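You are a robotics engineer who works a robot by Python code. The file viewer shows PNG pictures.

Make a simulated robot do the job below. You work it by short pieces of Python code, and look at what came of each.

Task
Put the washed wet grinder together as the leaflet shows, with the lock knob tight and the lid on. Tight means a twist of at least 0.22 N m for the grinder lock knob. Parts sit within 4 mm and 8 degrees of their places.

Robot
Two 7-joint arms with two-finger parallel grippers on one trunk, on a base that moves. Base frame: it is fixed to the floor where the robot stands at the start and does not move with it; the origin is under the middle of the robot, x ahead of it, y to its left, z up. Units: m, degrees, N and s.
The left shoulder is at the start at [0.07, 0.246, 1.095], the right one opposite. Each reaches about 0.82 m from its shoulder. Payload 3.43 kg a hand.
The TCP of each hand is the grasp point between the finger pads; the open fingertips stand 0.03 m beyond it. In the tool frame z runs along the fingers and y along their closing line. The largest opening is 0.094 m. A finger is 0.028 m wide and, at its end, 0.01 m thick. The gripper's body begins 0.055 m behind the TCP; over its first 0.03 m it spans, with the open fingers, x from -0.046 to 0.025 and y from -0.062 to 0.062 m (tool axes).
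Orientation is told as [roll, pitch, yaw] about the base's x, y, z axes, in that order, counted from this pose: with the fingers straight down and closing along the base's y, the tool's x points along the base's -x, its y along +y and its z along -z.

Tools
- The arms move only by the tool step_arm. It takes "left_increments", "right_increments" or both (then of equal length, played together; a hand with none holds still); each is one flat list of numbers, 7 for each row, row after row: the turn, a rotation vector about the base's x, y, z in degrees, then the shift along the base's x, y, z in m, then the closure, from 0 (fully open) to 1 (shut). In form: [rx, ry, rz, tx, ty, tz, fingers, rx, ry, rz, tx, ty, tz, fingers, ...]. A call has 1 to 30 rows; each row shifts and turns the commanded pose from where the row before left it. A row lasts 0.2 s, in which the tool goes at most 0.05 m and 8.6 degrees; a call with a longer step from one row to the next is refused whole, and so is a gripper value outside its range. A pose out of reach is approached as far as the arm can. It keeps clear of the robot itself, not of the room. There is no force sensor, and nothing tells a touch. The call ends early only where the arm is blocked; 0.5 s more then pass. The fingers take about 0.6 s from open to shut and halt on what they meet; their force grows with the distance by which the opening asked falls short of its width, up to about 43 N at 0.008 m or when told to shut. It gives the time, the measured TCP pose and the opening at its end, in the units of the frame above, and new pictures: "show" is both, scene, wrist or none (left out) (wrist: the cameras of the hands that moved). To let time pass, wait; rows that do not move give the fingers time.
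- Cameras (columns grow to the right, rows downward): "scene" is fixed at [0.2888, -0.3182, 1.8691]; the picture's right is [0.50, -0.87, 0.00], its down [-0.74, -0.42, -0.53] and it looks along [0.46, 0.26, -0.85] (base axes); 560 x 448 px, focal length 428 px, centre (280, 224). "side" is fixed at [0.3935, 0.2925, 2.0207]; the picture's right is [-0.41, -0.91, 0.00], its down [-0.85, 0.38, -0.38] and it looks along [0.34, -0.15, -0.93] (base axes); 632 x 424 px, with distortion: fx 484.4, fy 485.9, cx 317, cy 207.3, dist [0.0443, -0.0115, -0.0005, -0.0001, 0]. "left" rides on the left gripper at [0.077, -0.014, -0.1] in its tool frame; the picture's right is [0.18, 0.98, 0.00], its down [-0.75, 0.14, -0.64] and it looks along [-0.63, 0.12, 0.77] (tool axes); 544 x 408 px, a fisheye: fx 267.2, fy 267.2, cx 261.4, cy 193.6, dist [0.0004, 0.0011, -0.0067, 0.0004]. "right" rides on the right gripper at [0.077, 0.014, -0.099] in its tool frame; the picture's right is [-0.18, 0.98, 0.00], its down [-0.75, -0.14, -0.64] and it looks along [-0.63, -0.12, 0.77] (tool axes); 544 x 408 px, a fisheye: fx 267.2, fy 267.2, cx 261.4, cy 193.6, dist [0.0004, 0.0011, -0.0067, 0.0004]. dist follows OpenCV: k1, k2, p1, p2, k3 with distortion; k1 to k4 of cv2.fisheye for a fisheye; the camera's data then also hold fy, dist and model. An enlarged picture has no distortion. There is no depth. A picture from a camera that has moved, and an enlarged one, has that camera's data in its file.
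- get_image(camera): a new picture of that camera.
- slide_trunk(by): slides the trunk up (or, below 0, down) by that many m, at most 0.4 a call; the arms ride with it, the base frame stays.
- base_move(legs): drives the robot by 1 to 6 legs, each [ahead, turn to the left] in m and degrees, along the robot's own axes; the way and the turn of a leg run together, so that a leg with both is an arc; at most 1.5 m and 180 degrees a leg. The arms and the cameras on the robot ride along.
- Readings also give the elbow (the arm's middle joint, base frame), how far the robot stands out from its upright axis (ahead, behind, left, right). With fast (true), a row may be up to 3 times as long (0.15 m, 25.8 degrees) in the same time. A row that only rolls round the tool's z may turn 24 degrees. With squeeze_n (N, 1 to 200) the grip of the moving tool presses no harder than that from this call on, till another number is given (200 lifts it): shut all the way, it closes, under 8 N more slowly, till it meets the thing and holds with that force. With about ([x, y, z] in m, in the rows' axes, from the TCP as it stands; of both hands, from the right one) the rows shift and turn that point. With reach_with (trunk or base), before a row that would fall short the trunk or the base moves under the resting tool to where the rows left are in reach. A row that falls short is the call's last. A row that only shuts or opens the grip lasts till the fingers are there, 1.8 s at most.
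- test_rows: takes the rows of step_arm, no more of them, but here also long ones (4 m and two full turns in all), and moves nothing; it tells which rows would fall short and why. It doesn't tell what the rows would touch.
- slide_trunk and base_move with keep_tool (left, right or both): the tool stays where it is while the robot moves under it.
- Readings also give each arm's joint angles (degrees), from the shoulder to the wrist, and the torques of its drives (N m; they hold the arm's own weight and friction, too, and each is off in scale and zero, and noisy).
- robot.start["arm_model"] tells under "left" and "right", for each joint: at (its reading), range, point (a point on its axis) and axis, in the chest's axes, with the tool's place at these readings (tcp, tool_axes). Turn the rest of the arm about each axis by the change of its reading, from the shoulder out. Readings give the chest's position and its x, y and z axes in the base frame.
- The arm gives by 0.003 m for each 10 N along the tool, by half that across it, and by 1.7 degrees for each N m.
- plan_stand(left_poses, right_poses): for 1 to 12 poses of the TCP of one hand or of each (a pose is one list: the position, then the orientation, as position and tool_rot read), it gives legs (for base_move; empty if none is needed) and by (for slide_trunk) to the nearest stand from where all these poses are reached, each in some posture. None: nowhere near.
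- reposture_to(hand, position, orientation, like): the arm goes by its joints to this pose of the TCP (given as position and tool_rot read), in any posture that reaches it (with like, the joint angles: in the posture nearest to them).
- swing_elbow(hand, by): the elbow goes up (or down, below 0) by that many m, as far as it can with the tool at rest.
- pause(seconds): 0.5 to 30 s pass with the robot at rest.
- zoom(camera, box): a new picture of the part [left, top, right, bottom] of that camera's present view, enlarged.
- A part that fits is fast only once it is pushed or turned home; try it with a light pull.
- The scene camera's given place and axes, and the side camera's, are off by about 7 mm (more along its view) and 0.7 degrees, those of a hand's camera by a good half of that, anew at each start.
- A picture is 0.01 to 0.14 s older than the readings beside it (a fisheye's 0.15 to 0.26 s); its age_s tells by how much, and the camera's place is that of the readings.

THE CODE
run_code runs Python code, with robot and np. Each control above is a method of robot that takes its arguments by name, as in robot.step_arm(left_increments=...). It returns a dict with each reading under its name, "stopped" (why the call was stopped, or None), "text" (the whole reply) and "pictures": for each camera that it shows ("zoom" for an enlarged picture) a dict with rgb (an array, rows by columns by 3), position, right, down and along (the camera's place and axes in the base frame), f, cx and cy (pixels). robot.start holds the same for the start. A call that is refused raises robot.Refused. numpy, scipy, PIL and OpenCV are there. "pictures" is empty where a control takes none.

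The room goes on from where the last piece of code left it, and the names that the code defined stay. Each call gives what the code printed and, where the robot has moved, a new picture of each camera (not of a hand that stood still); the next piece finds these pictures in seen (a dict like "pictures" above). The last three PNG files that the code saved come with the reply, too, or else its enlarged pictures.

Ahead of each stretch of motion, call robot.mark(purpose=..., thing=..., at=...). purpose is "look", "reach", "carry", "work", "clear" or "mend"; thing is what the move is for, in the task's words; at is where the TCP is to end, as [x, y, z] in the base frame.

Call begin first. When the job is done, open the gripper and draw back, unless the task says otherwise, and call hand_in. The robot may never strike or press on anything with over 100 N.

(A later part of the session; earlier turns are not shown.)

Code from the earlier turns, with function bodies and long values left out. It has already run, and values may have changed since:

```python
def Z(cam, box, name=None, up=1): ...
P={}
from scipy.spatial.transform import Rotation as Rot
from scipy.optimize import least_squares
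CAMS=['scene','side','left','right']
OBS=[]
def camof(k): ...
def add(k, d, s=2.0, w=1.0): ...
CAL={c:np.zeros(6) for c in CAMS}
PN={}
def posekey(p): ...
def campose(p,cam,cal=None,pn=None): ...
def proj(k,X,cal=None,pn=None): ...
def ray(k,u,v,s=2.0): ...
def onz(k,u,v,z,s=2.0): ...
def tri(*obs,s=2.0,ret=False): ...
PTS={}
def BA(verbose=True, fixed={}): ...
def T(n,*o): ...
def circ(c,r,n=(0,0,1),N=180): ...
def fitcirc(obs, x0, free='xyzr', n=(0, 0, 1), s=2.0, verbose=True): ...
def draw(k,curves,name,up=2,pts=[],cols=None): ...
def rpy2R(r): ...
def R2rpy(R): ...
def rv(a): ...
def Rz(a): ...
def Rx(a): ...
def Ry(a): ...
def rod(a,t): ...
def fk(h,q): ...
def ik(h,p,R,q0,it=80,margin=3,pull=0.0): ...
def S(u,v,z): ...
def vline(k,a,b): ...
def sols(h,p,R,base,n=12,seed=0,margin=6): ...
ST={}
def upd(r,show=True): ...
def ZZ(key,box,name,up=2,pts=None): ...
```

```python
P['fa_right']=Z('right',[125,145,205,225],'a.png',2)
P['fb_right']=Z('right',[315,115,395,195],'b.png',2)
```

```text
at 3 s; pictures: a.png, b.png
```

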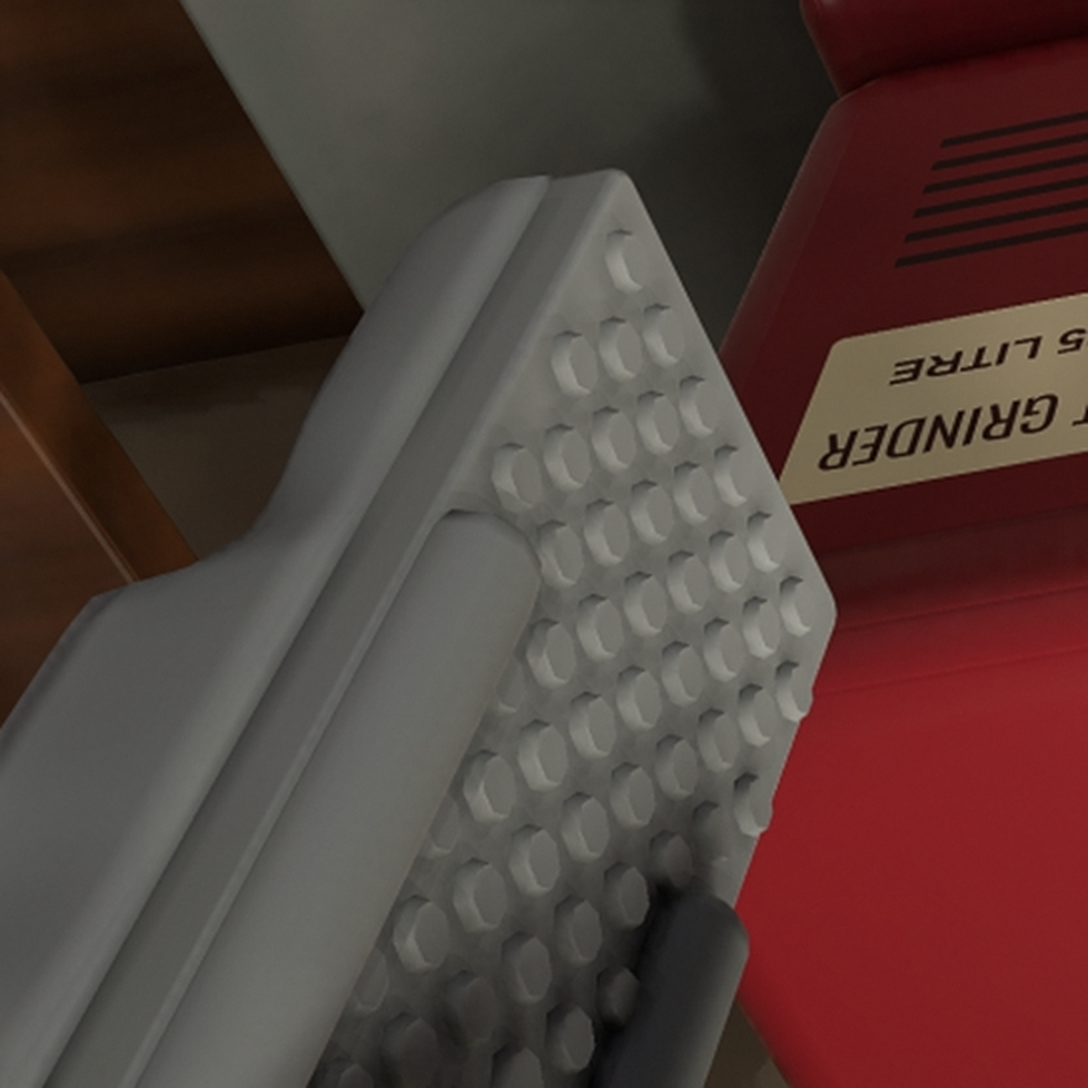

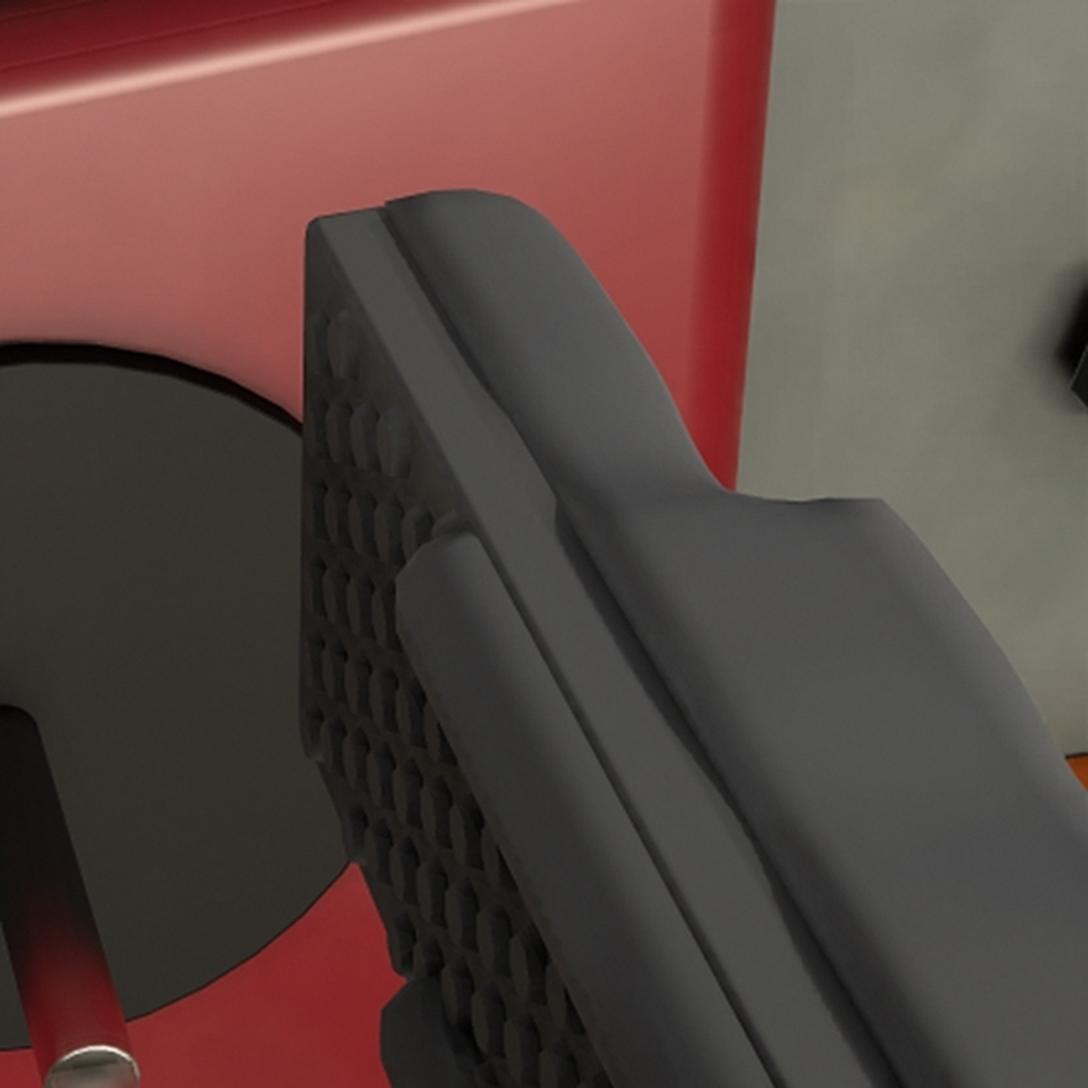

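```python
def _orth(R):
    U_,_,Vt=np.linalg.svd(R); return U_@Vt
MOUNT={'left':(_orth(np.array([[.184,.983,0],[-.7534,.141,-.6423],[-.6313,.1184,.7665]]).T),np.array([.0772,-.0142,-.0995])),
       'right':(_orth(np.array([[-.184,.983,0],[-.7534,-.141,-.6423],[-.6313,-.1184,.7665]]).T),np.array([.0772,.0142,-.0995]))}
def camintool(h,cal=None):
    cal=CAL[h] if cal is None else cal
    R,t=MOUNT[h]; return R@Rot.from_rotvec(cal[3:]).as_matrix(), t+R@cal[:3]
def projT(k,Xt,cal=None):
    p=P[k];R,t=camintool(camof(k),cal);c=(np.asarray(Xt,float)-t)@R
    return np.stack([p['f']*c[...,0]/c[...,2]+p['cx'], p['f']*c[...,1]/c[...,2]+p['cy']],-1)
def rayT(k,u,v,s=2.0):
    p=P[k];R,t=camintool(camof(k));d=R@np.array([(u/s-p['cx'])/p['f'],(v/s-p['cy'])/p['f'],1]);return t,d/np.linalg.norm(d)
def onT(k,u,v,ax,val,s=2.0):
    t,d=rayT(k,u,v,s);return t+d*(val-t[ax])/d[ax]
def toolof(k):
    R,t=campose(P[k],camof(k));Rm,tm=camintool(camof(k));Rt=R@Rm.T;return Rt,t-Rt@tm
FOBS=[('fa_left',1,-1,.0938,713,276),('fa_left',-1,-1,.0938,712,755),('fb_left',1,1,.0938,402,219),('fb_left',-1,1,.0938,205,637),
      ('fa_right',1,-1,.0939,625,168),('fa_right',-1,-1,.0939,838,615),('fb_right',1,1,.0939,308,220),('fb_right',-1,1,.0939,303,745)]
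FP=np.array([.0008,.014,.03])
from scipy.sparse import lil_matrix
def BA(verbose=True):
    global FP
    names=sorted({o[2] for o in OBS})
    for n in names:
        if n not in PTS: PTS[n]=tri(*[(o[0],o[3],o[4]) for o in OBS if o[2]==n],s=1)
    pk=sorted({posekey(P[o[0]]) for o in OBS if o[1] in('left','right')})
    x0=np.concatenate([CAL[c] for c in CAMS]+[FP]+[PN.get(k,np.zeros(6)) for k in pk]+[PTS[n] for n in names])
    ni={n:i for i,n in enumerate(names)}; pi={k:i for i,k in enumerate(pk)}
    groups={}
    for o in OBS: groups.setdefault(o[0],[]).append(o)
    G=[(k,CAMS.index(camof(k)),pi.get(posekey(P[k])) if camof(k) in('left','right') else None,np.array([ni[o[2]] for o in g]),np.array([[o[3],o[4]] for o in g]),np.array([o[5] for o in g])) for k,g in groups.items()]
    sig=np.array([[.004,.004,.007]+[np.radians(.45)]*3]*2+[[.0025]*3+[np.radians(.28)]*3]*2)
    sp=np.array([.0008]*3+[np.radians(.08)]*3); o1=27+6*len(pk)
    def res(x):
        cal=x[:24].reshape(4,6);fp=x[24:27];pn=x[27:o1].reshape(-1,6);X=x[o1:].reshape(-1,3)
        r=[]
        for k,ci,j,idx,uv,w in G:
            r.append(((proj(k,X[idx],cal[ci],pn[j] if j is not None else np.zeros(6))-uv)*w[:,None]/0.7).ravel())
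        for k,sx,sy,wd,u,v in FOBS:
            r.append((projT(k,[sx*fp[1],sy*(wd/2+fp[0]),fp[2]],cal[CAMS.index(camof(k))])-[u/2,v/2])/2.0)
        r.append((fp-[.0008,.013,.03])/[.001,.002,.0004])
        r.append((cal/sig).ravel()); r.append((pn/sp).ravel())
        return np.concatenate(r)
    s=least_squares(res,x0,x_scale=1e-3,loss='soft_l1',f_scale=2.5)
    x=s.x; FP=x[24:27]
    for i,c in enumerate(CAMS): CAL[c]=x[6*i:6*i+6]
    for k,i in pi.items(): PN[k]=x[27+6*i:33+6*i]
    X=x[o1:].reshape(-1,3)
    sd=np.sqrt(np.diag(np.linalg.inv(s.jac.T@s.jac)))
    for n in names: PTS[n]=X[ni[n]]
    if verbose:
        for i,c in enumerate(CAMS): print(c,np.round(CAL[c][:3]*1000,1),np.round(np.degrees(CAL[c][3:]),2),' sd',np.round(sd[6*i:6*i+3]*1000,1),np.round(np.degrees(sd[6*i+3:6*i+6]),2))
        print('finger',FP, 'res',np.round(np.abs([projT(k,[sx*FP[1],sy*(wd/2+FP[0]),FP[2]])-[u/2,v/2] for k,sx,sy,wd,u,v in FOBS]).max(),1))
        for n in names:
            e=[(o[0],np.round(proj(o[0],PTS[n])-o[3:5],1).tolist()) for o in OBS if o[2]==n]
            j=o1+3*ni[n]; bad=[a for a in e if np.abs(a[1]).max()>2.5]
            if verbose is True or n in verbose or bad: print(n,PTS[n],np.round(sd[j:j+3]*1000,1),'max err',max(np.abs(a[1]).max() for a in e),bad)
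BA(verbose=['tip','tube','hFL','hNR','bTL','bBL','bTR','knob','lid','w1a','w2a','tNR'])
for k,v in PN.items(): print(np.round(k[:3],3),np.round(v[:3]*1000,1),np.round(np.degrees(v[3:]),2))
for k in('fa_left','fa_right'): print(toolof(k)[1],R2rpy(toolof(k)[0]),ST[camof(k)+'_position'])
```

```text
scene [-1.2  0.4  7.7] [ 0.19  0.09 -0.51]  sd [1.9 1.8 1.8] [0.11 0.11 0.09]
side [-3.  -0.1 -0.1] [-0.26  0.26  0.15]  sd [2.1 2.2 1.9] [0.12 0.1  0.08]
left [-2.5 -4.2 -5.8] [ 0.23  0.15 -0.16]  sd [0.4 0.5 1.8] [0.13 0.13 0.08]
right [ 3.4 -4.   2.8] [ 0.02  0.13 -0.11]  sd [0.3 0.5 1.7] [0.13 0.11 0.08]
finger [0.0003 0.0137 0.0299] res 7.2
bBL [1.0385 0.1731 0.817 ] [1.9 1.  2.4] max err 0.7 []
bTL [1.0435 0.1725 0.8402] [1.9 1.  2.4] max err 0.7 []
bTR [ 1.0262 -0.0032  0.8401] [1.8 1.  2.2] max err 0.6 []
hFL [ 0.6584 -0.2602  0.8804] [1.3 0.9 2.1] max err 0.2 []
hNR [ 0.6144 -0.2964  0.8804] [1.3 0.9 2.1] max err 1.1 []
knob [0.9318 0.0747 0.8427] [1.6 0.9 2.1] max err 2.1 []
lid [0.7148 0.4577 0.8565] [1.5 1.3 2.4] max err 0.6 []
tNR [ 0.4977 -0.4827  0.8141] [2.  2.4 4.6] max err 0.7 []
tip [ 0.9006 -0.1458  1.0256] [1.5 0.8 1.8] max err 0.2 []
tube [0.7526 0.213  0.9008] [1.4 0.8 2. ] max err 0.5 []
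w1a [0.6777 0.0932 0.82  ] [1.4 0.8 2.2] max err 0.9 []
w2a [ 0.6003 -0.0014  0.8202] [1.3 0.8 2.1] max err 0.4 []
[ 0.258 -0.112  1.325] [-0.1 -0.1 -0.3] [ 0.01  0.04 -0.05]
[0.436 0.272 1.246] [ 0.3 -0.5  0.3] [-0.03  0.06  0.06]
[ 0.596 -0.162  1.323] [-0.1 -0.3  0.5] [ 0.   -0.06  0.  ]
[0.817 0.195 1.245] [-0.1  0.8 -0.4] [ 0.04 -0.04 -0.04]
[0.8953 0.2013 1.1453] [ 0.0878  0.054  -6.7266] [0.8964, 0.2016, 1.1447]
[ 0.6711 -0.1858  1.2238] [-0.0006  0.0952 -6.7821] [0.6712, -0.1846, 1.2242]
at 3 s; pictures: none, as the robot has not moved
```

```python
for k,sx,sy,wd,u,v in FOBS:
    print(k,sx,sy,np.round(projT(k,[sx*FP[1],sy*(wd/2+FP[0]),FP[2]])-[u/2,v/2],1), onT(k,u,v,1,sy*(wd/2+FP[0])))
CMD={h:[np.array(ST[h+'_position']),rpy2R(ST[h+'_tool_rot']),0.0] for h in('left','right')}
def wv(R): return np.degrees(Rot.from_matrix(R).as_rotvec())
def path(h,way,vmax=0.04,wmax=7.5,ease=True,start=None):
    """way: list of dict(p=,R=,g=,v=,n=); straight segments, returns rows"""
    p,R,g=[np.array(a) for a in (start or CMD[h])]; g=float(g); rows=[]
    for w in way:
        p1=np.array(w.get('p',p),float) if 'dp' not in w else p+np.array(w['dp'],float); R1=w.get('R',R); g1=w.get('g',g)
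        a=wv(R1@R.T); d=p1-p
        n=w.get('n') or max(1,int(np.ceil(max(np.linalg.norm(d)/w.get('v',vmax),np.linalg.norm(a)/w.get('w',wmax))-1e-9)))
        for i in range(n): rows.append(np.r_[a/n,d/n,g+(g1-g)*(i+1)/n if not w.get('gnow') else g1])
        p,R,g=p1,R1,g1
    return np.array(rows),[p,R,g]
def test(h,way,**k):
    rows,_=path(h,way,vmax=10,wmax=170,**k)
    r=robot.test_rows(**{h+'_increments':rows.ravel().tolist()}); print(r['text']); return r
Rd=rpy2R([0,0,-6.8])
r=test('left',[dict(p=[.7526,.213,1.0],R=Rd),dict(p=[.7526,.213,.9]),dict(p=[.7526,.213,1.14]),dict(p=[.9006,-.1458,1.14]),dict(p=[.9006,-.1458,.98])])
print(r.keys())
```

```text
fa_left 1 -1 [-0.1 -1.2] [ 0.0135 -0.0472  0.0299]
fa_left -1 -1 [0.  1.7] [-0.0134 -0.0472  0.0299]
fb_left 1 1 [ 0.3 -1.4] [0.0136 0.0472 0.0298]
fb_left -1 1 [-0.6  1. ] [-0.0135  0.0472  0.0299]
fa_right 1 -1 [-0.5  1. ] [ 0.0137 -0.0473  0.0301]
fa_right -1 -1 [0.9 1.1] [-0.0135 -0.0473  0.0298]
fb_right 1 1 [0.5 1.7] [0.0138 0.0473 0.0301]
fb_right -1 1 [-0.4 -7.2] [-0.0144  0.0473  0.0297]
every row is in reach
dict_keys(['stopped', 'text', 'every row is in reach', 'pictures'])
at 3 s; pictures: scene, side
```

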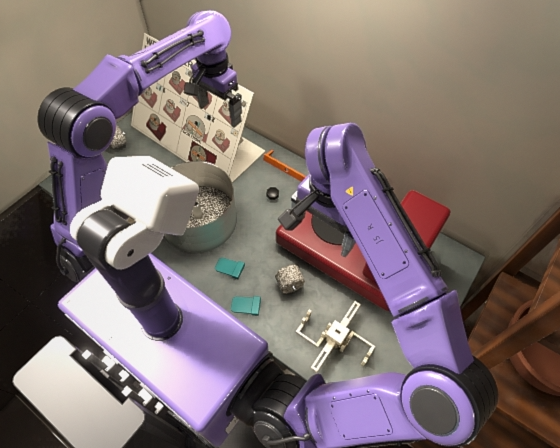

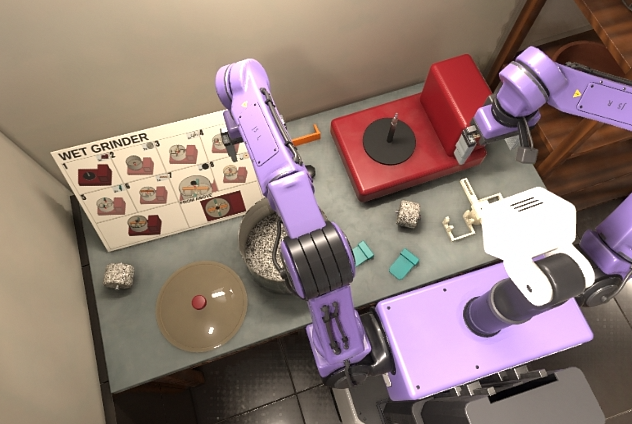

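```python
FOBS[-1]=('fb_right',-1,1,.0939,303,728)
BA(verbose=False)
WMAX=0.094
def G(w): return float(np.clip(1-w/WMAX,0,1))
def traj(h,way,v=0.04,w=7.5,start=None,N=None):
    """smooth rows through waypoints: dict(p|dp,R,g,v,w,b=blend radius in m)"""
    p,R,g=start or CMD[h]; Ps=[np.array(p,float)];Rs=[R];Gs=[float(g)];L=[];B=[0]
    for x in way:
        p1=Ps[-1]+np.array(x['dp'],float) if 'dp' in x else np.array(x.get('p',Ps[-1]),float); R1=x.get('R',Rs[-1]); g1=x.get('g',Gs[-1])
        L.append(max(np.linalg.norm(p1-Ps[-1])/x.get('v',v),np.linalg.norm(wv(R1@Rs[-1].T))/x.get('w',w),x.get('n',0),1e-6))
        Ps.append(p1);Rs.append(R1);Gs.append(g1);B.append(x.get('b',0.0))
    K=np.r_[0,np.cumsum(L)]; n=len(L)
    bl=[0]*(n+1)
    for i in range(1,n):
        s0=np.linalg.norm(Ps[i]-Ps[i-1])/L[i-1]; s1=np.linalg.norm(Ps[i+1]-Ps[i])/L[i]
        bl[i]=min(B[i]/max(s0,s1,1e-6),L[i-1]/2,L[i]/2)
    def frac(s):
        def ramp(i):  # smoothed max(0,s-K[i])
            x=s-K[i];b=bl[i]
            return 0 if x<=-b else (x if x>=b else (x+b)**2/(4*b))
        return [(ramp(i)-ramp(i+1))/L[i] for i in range(n)]
    def at(s):
        f=frac(s);p=Ps[0].copy();R=Rs[0];g=Gs[0]
        for i in range(n):
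            p=p+f[i]*(Ps[i+1]-Ps[i]);R=rv(f[i]*wv(Rs[i+1]@Rs[i].T))@R;g+=f[i]*(Gs[i+1]-Gs[i])
        return p,R,g
    M=N or int(np.ceil(K[-1]+(1 if K[-1]>2.5 else 0)-1e-6)); M=max(M,1)
    wt=np.ones(M)
    if M>=4: wt[0]=wt[-1]=.5
    ss=np.r_[0,np.cumsum(wt)]/wt.sum()*K[-1]
    poses=[at(s) for s in ss]; rows=[]
    for a,b in zip(poses[:-1],poses[1:]): rows.append(np.r_[wv(b[1]@a[1].T),b[0]-a[0],np.clip(b[2],0,1)])
    return np.array(rows),poses
def brief(hs=('left','right')):
    for h in hs:
        dR=wv(rpy2R(ST[h+'_tool_rot'])@CMD[h][1].T)
        print(h,'pos',ST[h+'_position'],'rot',ST[h+'_tool_rot'],'w',ST[h+'_width'],'| meas-cmd mm',np.round((np.array(ST[h+'_position'])-CMD[h][0])*1000,1),'deg',np.round(dR,1))
        print('   q',ST[h+'_joint angles'],'tau',ST[h+'_joint torques'],'elbow',ST[h+'_elbow'])
    print('clock',ST['clock'],'chest',ST['chest position'],'stopped',ST['stopped'])
def move(left=None,right=None,v=0.04,w=7.5,quiet=False,dry=False,**kw):
    ways={h:x for h,x in(('left',left),('right',right)) if x}
    N=max(len(traj(h,x,v,w)[0]) for h,x in ways.items())
    tr={h:traj(h,x,v,w,N=N) for h,x in ways.items()}
    if dry:
        k=int(np.ceil(N/30)); a={}
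        for h,(rows,poses) in tr.items():
            ps=poses[::k]+([poses[-1]] if N%k else [])
            a[h+'_increments']=np.ravel([np.r_[wv(b[1]@a_[1].T),b[0]-a_[0],np.clip(b[2],0,1)] for a_,b in zip(ps[:-1],ps[1:])]).tolist()
        r=robot.test_rows(**a); print(N,'rows:',r['text']); return r['text'].startswith('every row')
    ch=int(np.ceil(N/np.ceil(N/30)))
    for i in range(0,N,ch):
        r=upd(robot.step_arm(**{h+'_increments':tr[h][0][i:i+ch].ravel().tolist() for h in tr},**kw),False)
        for h in tr: CMD[h]=list(tr[h][1][min(i+ch,N)])
        extra=[l for l in r['text'].split('\n') if not l.startswith(('clock','left_','right_','trunk travel','robot x','stands out','chest '))]
        if extra: print('>>',extra)
        if r['stopped']: print('STOPPED',r['stopped']); break
    if not quiet: brief(list(tr))
    return r
def grip(h,g,n=1,**kw):
    r=upd(robot.step_arm(**{h+'_increments':[0,0,0,0,0,0,g]*n},**kw),False); CMD[h][2]=g; brief([h]); return r
def sync(h):
    CMD[h][0]=np.array(ST[h+'_position']); CMD[h][1]=rpy2R(ST[h+'_tool_rot'])
CMD['left'][0]=np.array([0.8958,0.2014,1.1451]);CMD['right'][0]=np.array([0.6711,-0.1852,1.2240])
CMD['left'][1]=rpy2R([0,0,-6.8]);CMD['right'][1]=rpy2R([0,0,-6.8])
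robot.mark(purpose='reach',thing='wet grinder drum',at=[0.753,0.213,0.903])
r=upd(robot.slide_trunk(by=0.14,keep_tool='both'),False); brief()
```

```text
left pos [0.8953, 0.2012, 1.1451] rot [-0.1, 0.0, -6.8] w 0.0938 | meas-cmd mm [-0.5 -0.2  0. ] deg [-0.1  0.  -0. ]
   q [156.0, 1.8, -4.7, 97.6, 19.2, -68.5, 13.6] tau [17.47, -1.47, 0.25, -8.68, 0.07, -0.11, -0.27] elbow [0.5939, 0.2099, 1.4831]
right pos [0.6698, -0.185, 1.2222] rot [0.0, 0.0, -6.8] w 0.0939 | meas-cmd mm [-1.3  0.2 -1.8] deg [0. 0. 0.]
   q [145.1, 46.1, 69.0, 125.2, 98.1, 105.9, -142.6] tau [9.03, -1.43, 5.65, -5.44, -0.03, -0.11, 0.02] elbow [0.5037, -0.4776, 1.4093]
clock 5.2 chest [0.3518, -0.0206, 1.2332] stopped None
at 5 s; pictures: scene, side
```

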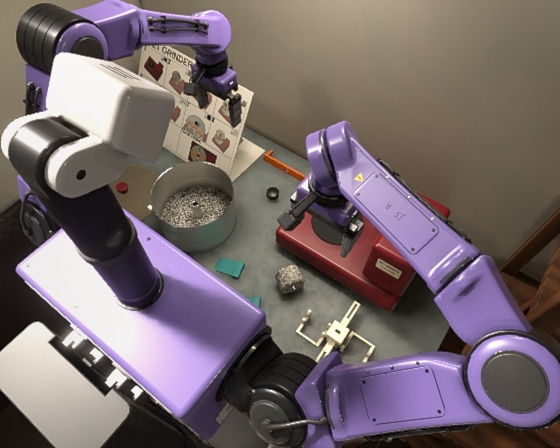

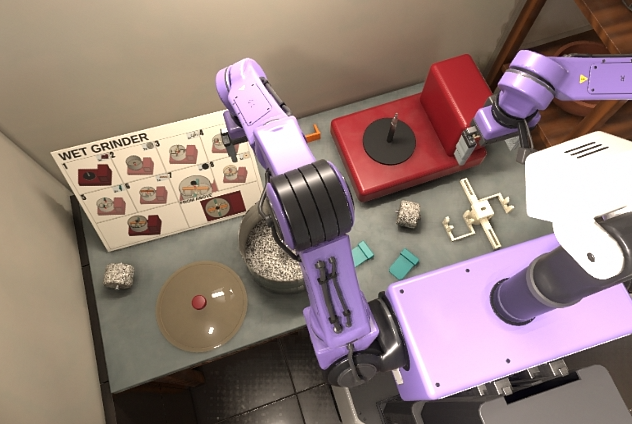

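```python
way=[dict(p=[.7526,.213,1.02],R=Rd,g=G(.05),b=.04),dict(p=[.7526,.213,.95],v=.03)]
if move(left=way,dry=True): move(left=way)
ZZ('d3_left',[190,80,350,240],'a.png')
print('tube in tool',onT('d3_left',*(proj('d3_left',PTS['tube'])*2),2,0.95-0.9008))
```

```text
9 rows: every row is in reach
>> ["left joints allow a turn about the tool's z of: [240.0, -140.0]"]
left pos [0.7503, 0.2126, 0.9501] rot [-0.1, 0.0, -6.8] w 0.0496 | meas-cmd mm [-2.3 -0.4  0.1] deg [-0.1  0.  -0. ]
   q [146.1, 3.2, -5.3, 131.1, 5.4, -17.2, -2.9] tau [15.48, -0.95, 0.02, -3.93, 0.07, -0.09, -0.19] elbow [0.6364, 0.2137, 1.4556]
clock 7.5 chest [0.3516, -0.0207, 1.2329] stopped None
d3_left {'tube': (503, 519)}
tube in tool [-0.0035  0.0011  0.0492]
at 8 s; pictures: scene, left, side, a.png
```

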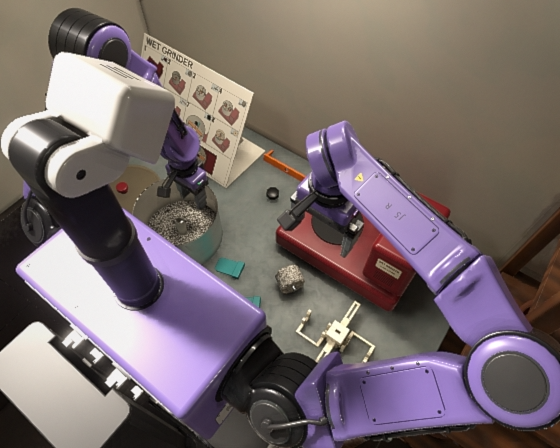

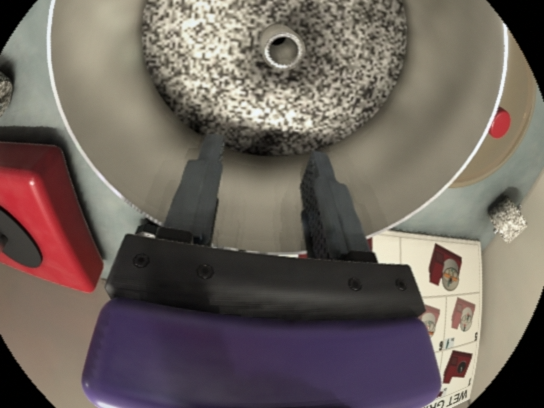

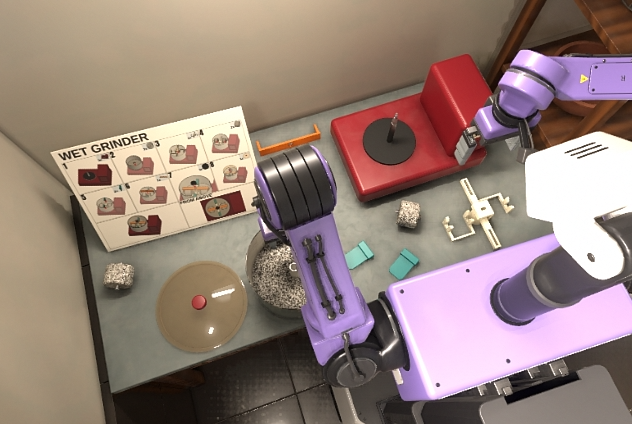

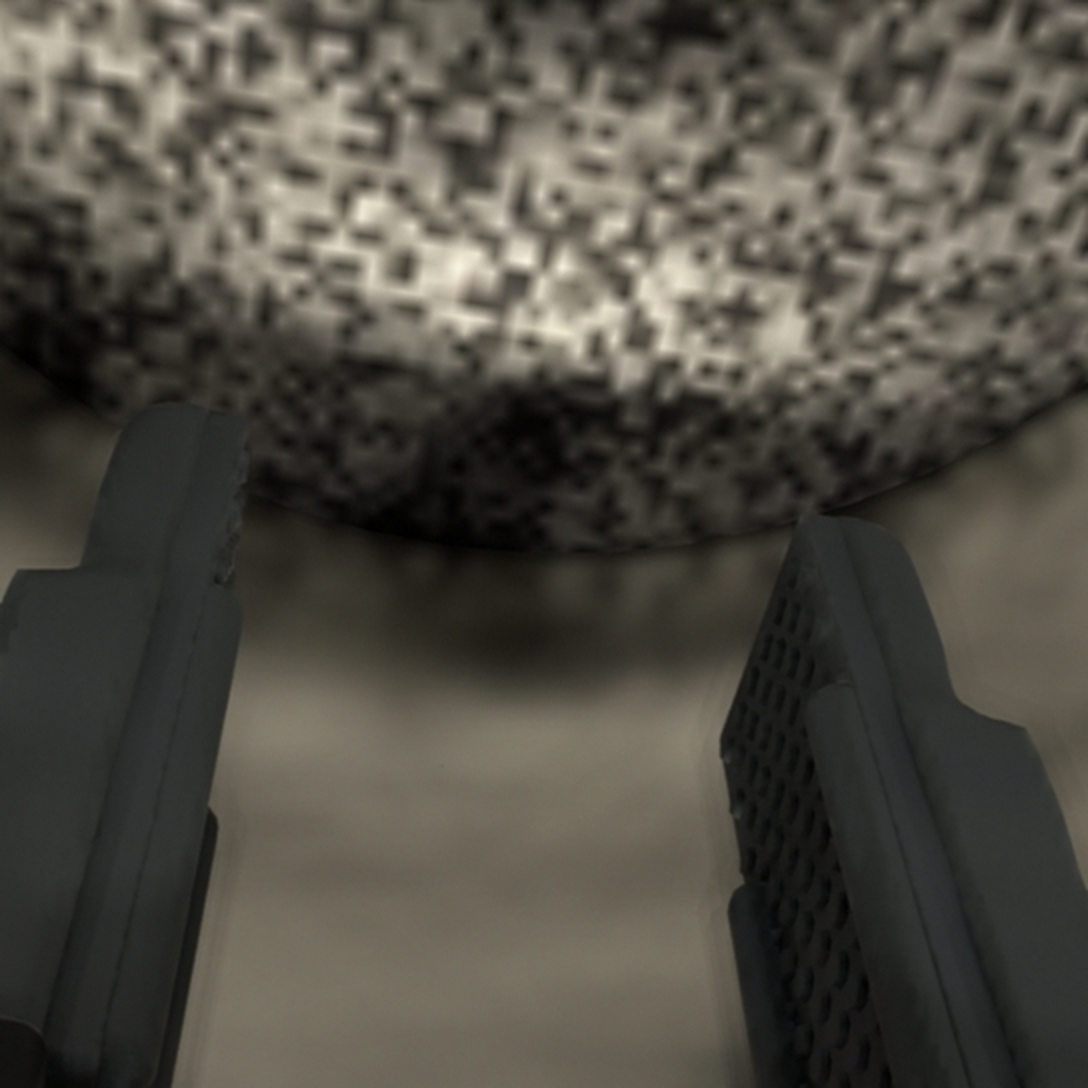

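```python
rows,poses=traj('left',way,start=[np.array([0.8958,0.2014,1.1451]),Rd,0.0])
print(np.array([p[0] for p in poses]))
ZZ('d4_left',[225,0,340,110],'a.png')
ZZ('d4_scene',[120,160,235,275],'b.png')
ZZ('d4_right',[390,0,530,140],'c.png')
```

```text
[[0.8958 0.2014 1.1451]
 [0.8825 0.2025 1.1335]
 [0.8558 0.2046 1.1102]
 [0.8291 0.2068 1.0869]
 [0.8025 0.209  1.0636]
 [0.7762 0.2111 1.0402]
 [0.7585 0.2125 1.0158]
 [0.7526 0.213  0.9899]
 [0.7526 0.213  0.9633]
 [0.7526 0.213  0.95  ]]
d4_left {}
d4_scene {'lid': (127, 208), 'tube': (698, 342), 'w1a': (887, 767), 'w1b': (850, 844)}
d4_right {'lid': (1003, 579), 'tube': (526, 826), 'w1a': (261, 748), 'w1b': (257, 693), 'w2a': (113, 654), 'w2b': (88, 598), 'lfBL': (959, 900)}
at 8 s; pictures: a.png, b.png, c.png
```

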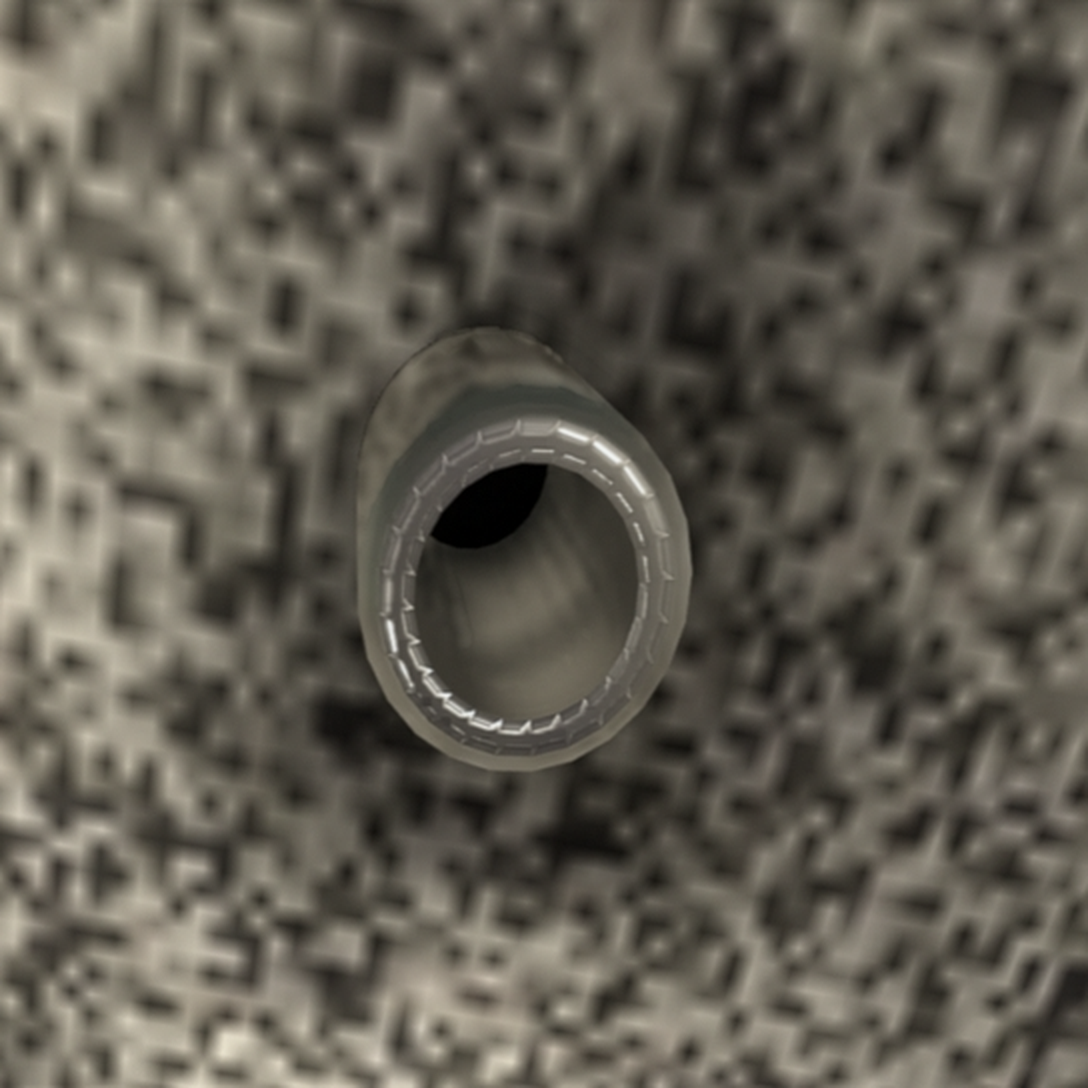

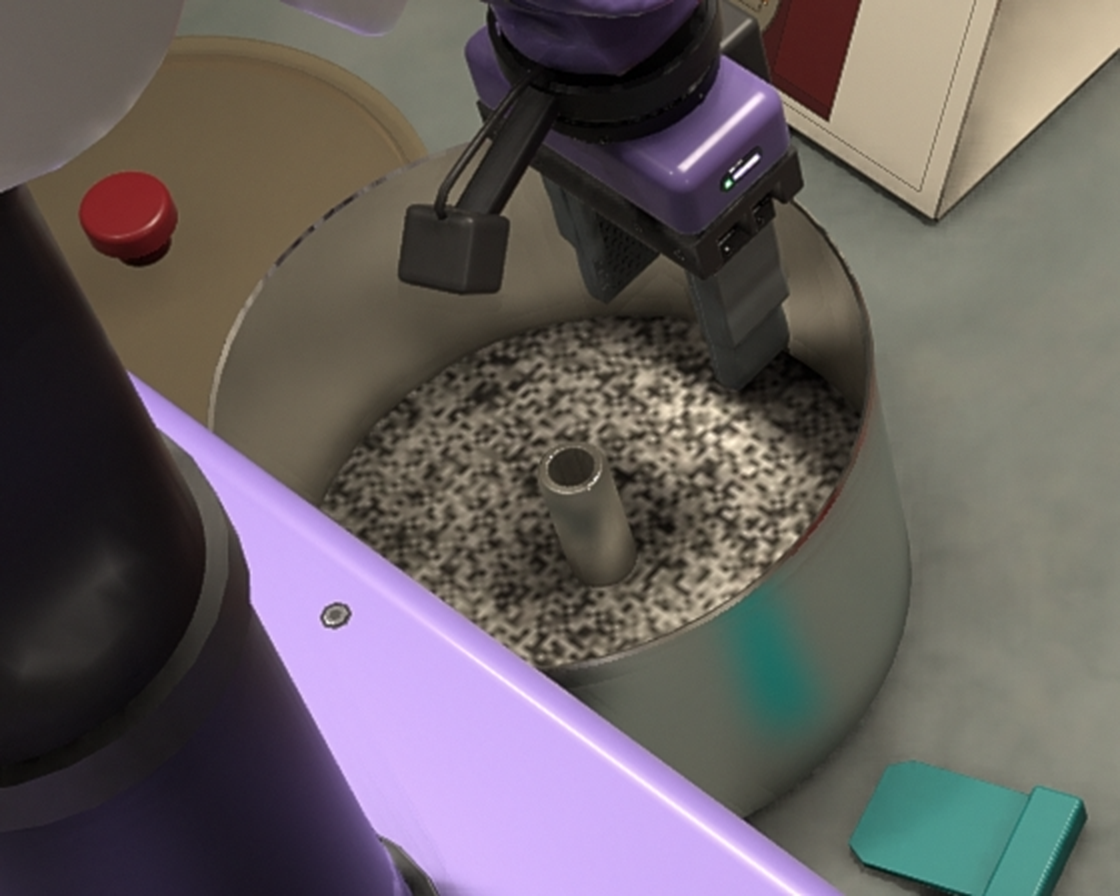

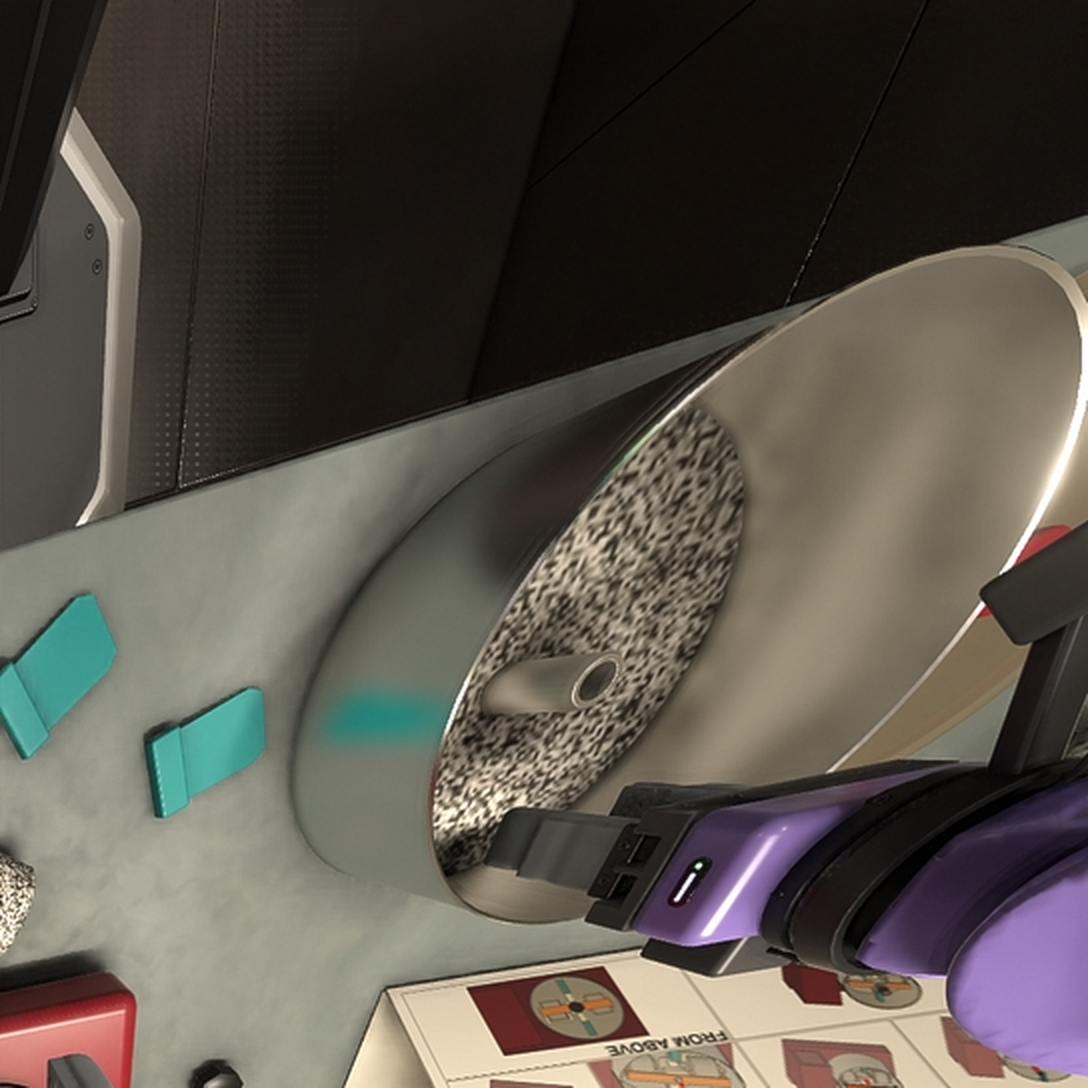

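```python
add('d4_left',dict(tube2=(526,590)),w=.5);add('d4_scene',dict(tube2=(573,467)))
add('d4_right',dict(tube2=(596,681),w1a=(265,745),w1b=(262,690),w2a=(117,650),w2b=(92,595)),w=.7)
ZZ('s4_right',[285,150,355,225],'a.png')
ZZ('f4_left',[400,100,544,290],'b.png')
BA(verbose=['tip','tube','tube2'])
Rt,pt=toolof('d4_left'); print(pt,R2rpy(Rt),'tube in tool',Rt.T@(PTS['tube2']-pt))
print(onT('d4_left',526,590,2,(pt-PTS['tube2'])[2]))
for u,v in[(412,600),(640,575),(535,463),(520,718),(365,620),(692,565),(520,771)]:
    print(np.linalg.norm((onz('d4_left',u,v,PTS['tube2'][2])-PTS['tube2'])[:2]))
```

```text
s4_right {'tip': (613, 925), 'flSFL': (626, 781), 'flSNL': (622, 748), 'flSNR': (520, 765), 'flTFL': (609, 816), 'flTNL': (604, 781), 'flTNR': (552, 790)}
f4_left {'bBL': (508, 627), 'bBR': (396, 616), 'bTL': (506, 641), 'bTR': (389, 631), 'knob': (427, 595), 'lid': (871, 450), 'tube': (547, 503), 'w1a': (387, 343), 'w1b': (362, 281), 'w2a': (142, 129), 'w2b': (47, 1), 'lfBL': (819, 604), 'lfTL': (900, 895), 'lfTR': (499, 905), 'flSFL': (21, 736), 'flSNL': (11, 734), 'flTFL': (4, 745)}
scene [-0.9  0.1  8.2] [ 0.17  0.04 -0.46]  sd [1.8 1.8 1.8] [0.1  0.1  0.08]
side [-3.  -0.7  0.2] [-0.31  0.25  0.16]  sd [2.1 2.2 1.8] [0.11 0.1  0.07]
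left [-2.5 -4.1 -5.7] [ 0.27  0.17 -0.14]  sd [0.4 0.5 1.8] [0.12 0.12 0.08]
right [ 3.4 -3.8  2.9] [ 0.04  0.13 -0.07]  sd [0.3 0.4 1.7] [0.12 0.11 0.08]
finger [0.0003 0.0136 0.0299] res 1.1
tip [ 0.9001 -0.1454  1.0255] [1.4 0.7 1.8] max err 0.2 []
tube [0.7521 0.2133 0.9012] [1.3 0.8 2. ] max err 0.5 []
tube2 [0.687  0.2178 0.9041] [1.3 0.9 2.7] max err 0.2 []
[0.7501 0.2122 0.9495] [ 0.0176  0.0343 -6.7463] tube in tool [ 0.0633 -0.0019  0.0454]
[ 0.0633 -0.0019  0.0454]
0.007978528330205709
0.007957040095014618
0.007460211714037889
0.008076741006524557
0.011398629600772604
0.011557952964011861
0.011628771008079845
at 8 s; pictures: a.png, b.png
```

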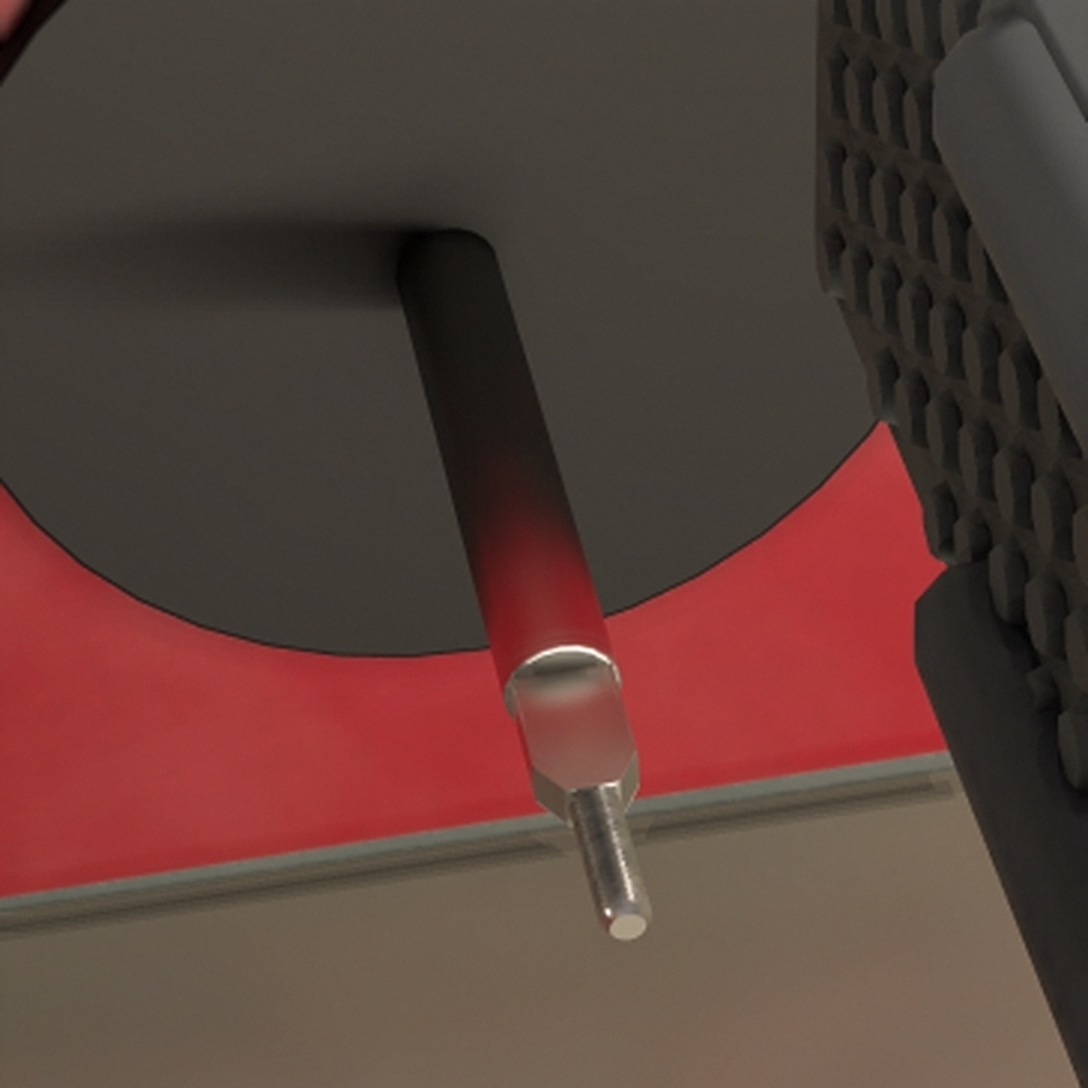

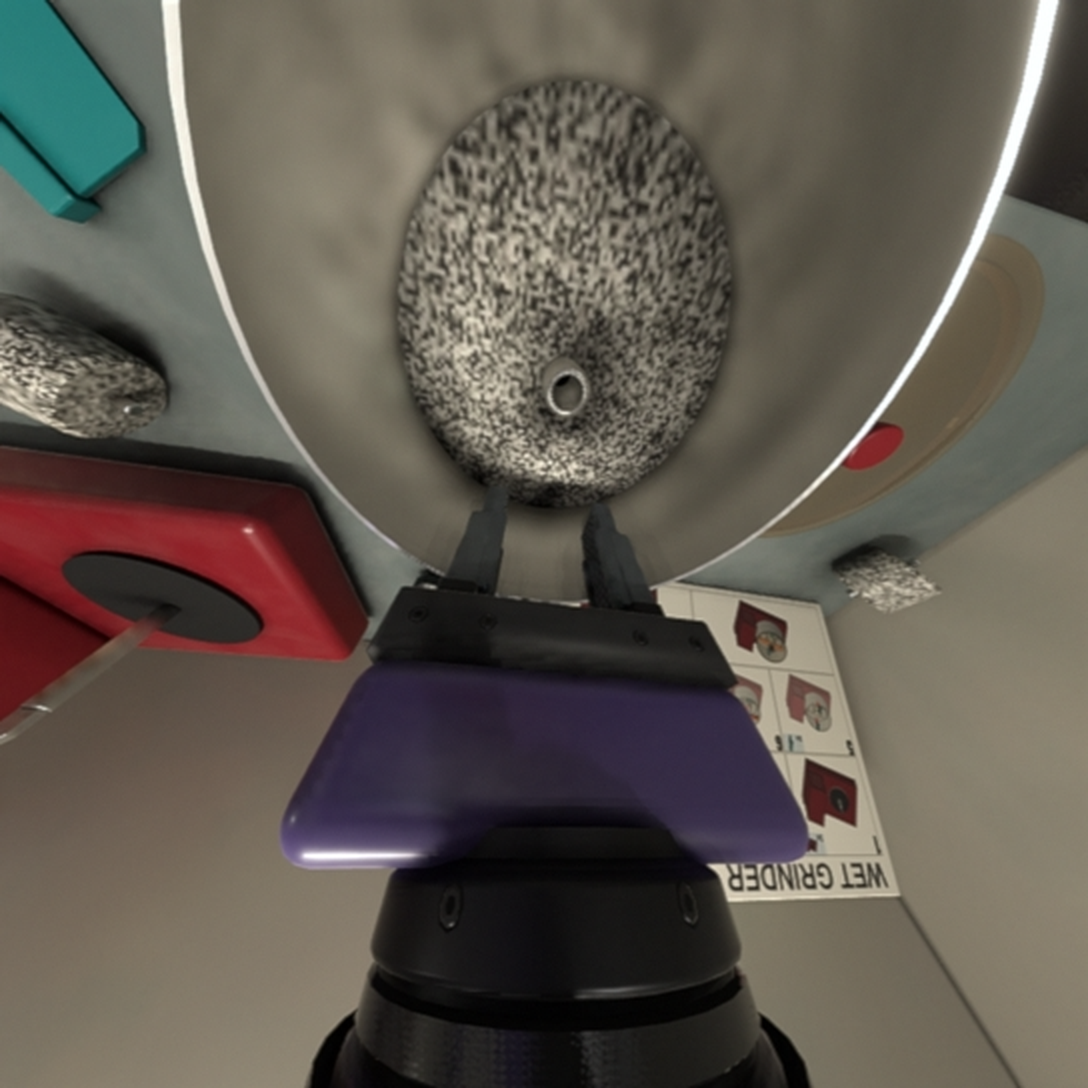

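```python
add('s4_right',dict(tip=(627,926),flSNL=(636,751),flSNR=(532,767),flTNL=(619,783),flTNR=(566,791)))
add('f4_left',dict(lfBL=(820,603),lfTL=(900,897)),w=.7)
BA(verbose=['tip','tube2'])
tg=onz('d4_left',526,590,0.9015); Rt,pt=toolof('d4_left'); d=tg-pt; print(tg,d)
p0=CMD['left'][0]
robot.mark(purpose='reach',thing='wet grinder drum',at=[0.687,0.218,0.904])
way=[dict(p=p0+[d[0],d[1],0],v=.03,b=.012),dict(p=p0+d+[0,0,.003],v=.02)]
if move(left=way,dry=True): move(left=way)
ZZ('d5_left',[205,110,325,230],'a.png',pts=['tube2'])
```

```text
scene [-1.3 -0.1  7.9] [ 0.16  0.07 -0.48]  sd [1.8 1.8 1.7] [0.1  0.1  0.08]
side [-3.1 -0.7  0.1] [-0.3   0.26  0.16]  sd [2.1 2.2 1.8] [0.11 0.1  0.07]
left [-2.4 -4.1 -5.8] [ 0.27  0.15 -0.16]  sd [0.4 0.5 1.8] [0.12 0.12 0.08]
right [ 3.5 -3.8  2.9] [ 0.04  0.1  -0.08]  sd [0.3 0.4 1.7] [0.12 0.1  0.07]
finger [0.0003 0.0136 0.0299] res 1.1
tip [ 0.9001 -0.1455  1.0258] [1.4 0.7 1.8] max err 0.4 []
tube2 [0.6872 0.2179 0.9036] [1.3 0.8 2.5] max err 0.3 []
[0.6874 0.2181 0.9015] [-0.0628  0.0058 -0.048 ]
6 rows: every row is in reach
>> ["left joints allow a turn about the tool's z of: [250.0, -310.0]"]
left pos [0.6893, 0.219, 0.905] rot [-0.1, 0.0, -6.8] w 0.0496 | meas-cmd mm [-0.5  0.2 -0. ] deg [-0.1  0.  -0. ]
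   q [138.9, 5.1, -5.8, 139.4, 0.2, 0.9, -8.3] tau [13.41, -0.68, -0.17, -1.28, 0.06, -0.13, -0.33] elbow [0.6637, 0.2182, 1.4321]
clock 9.1 chest [0.3517, -0.0206, 1.2329] stopped None
d5_left {'tube2': (502, 762)}
at 9 s; pictures: scene, left, side, a.png
```

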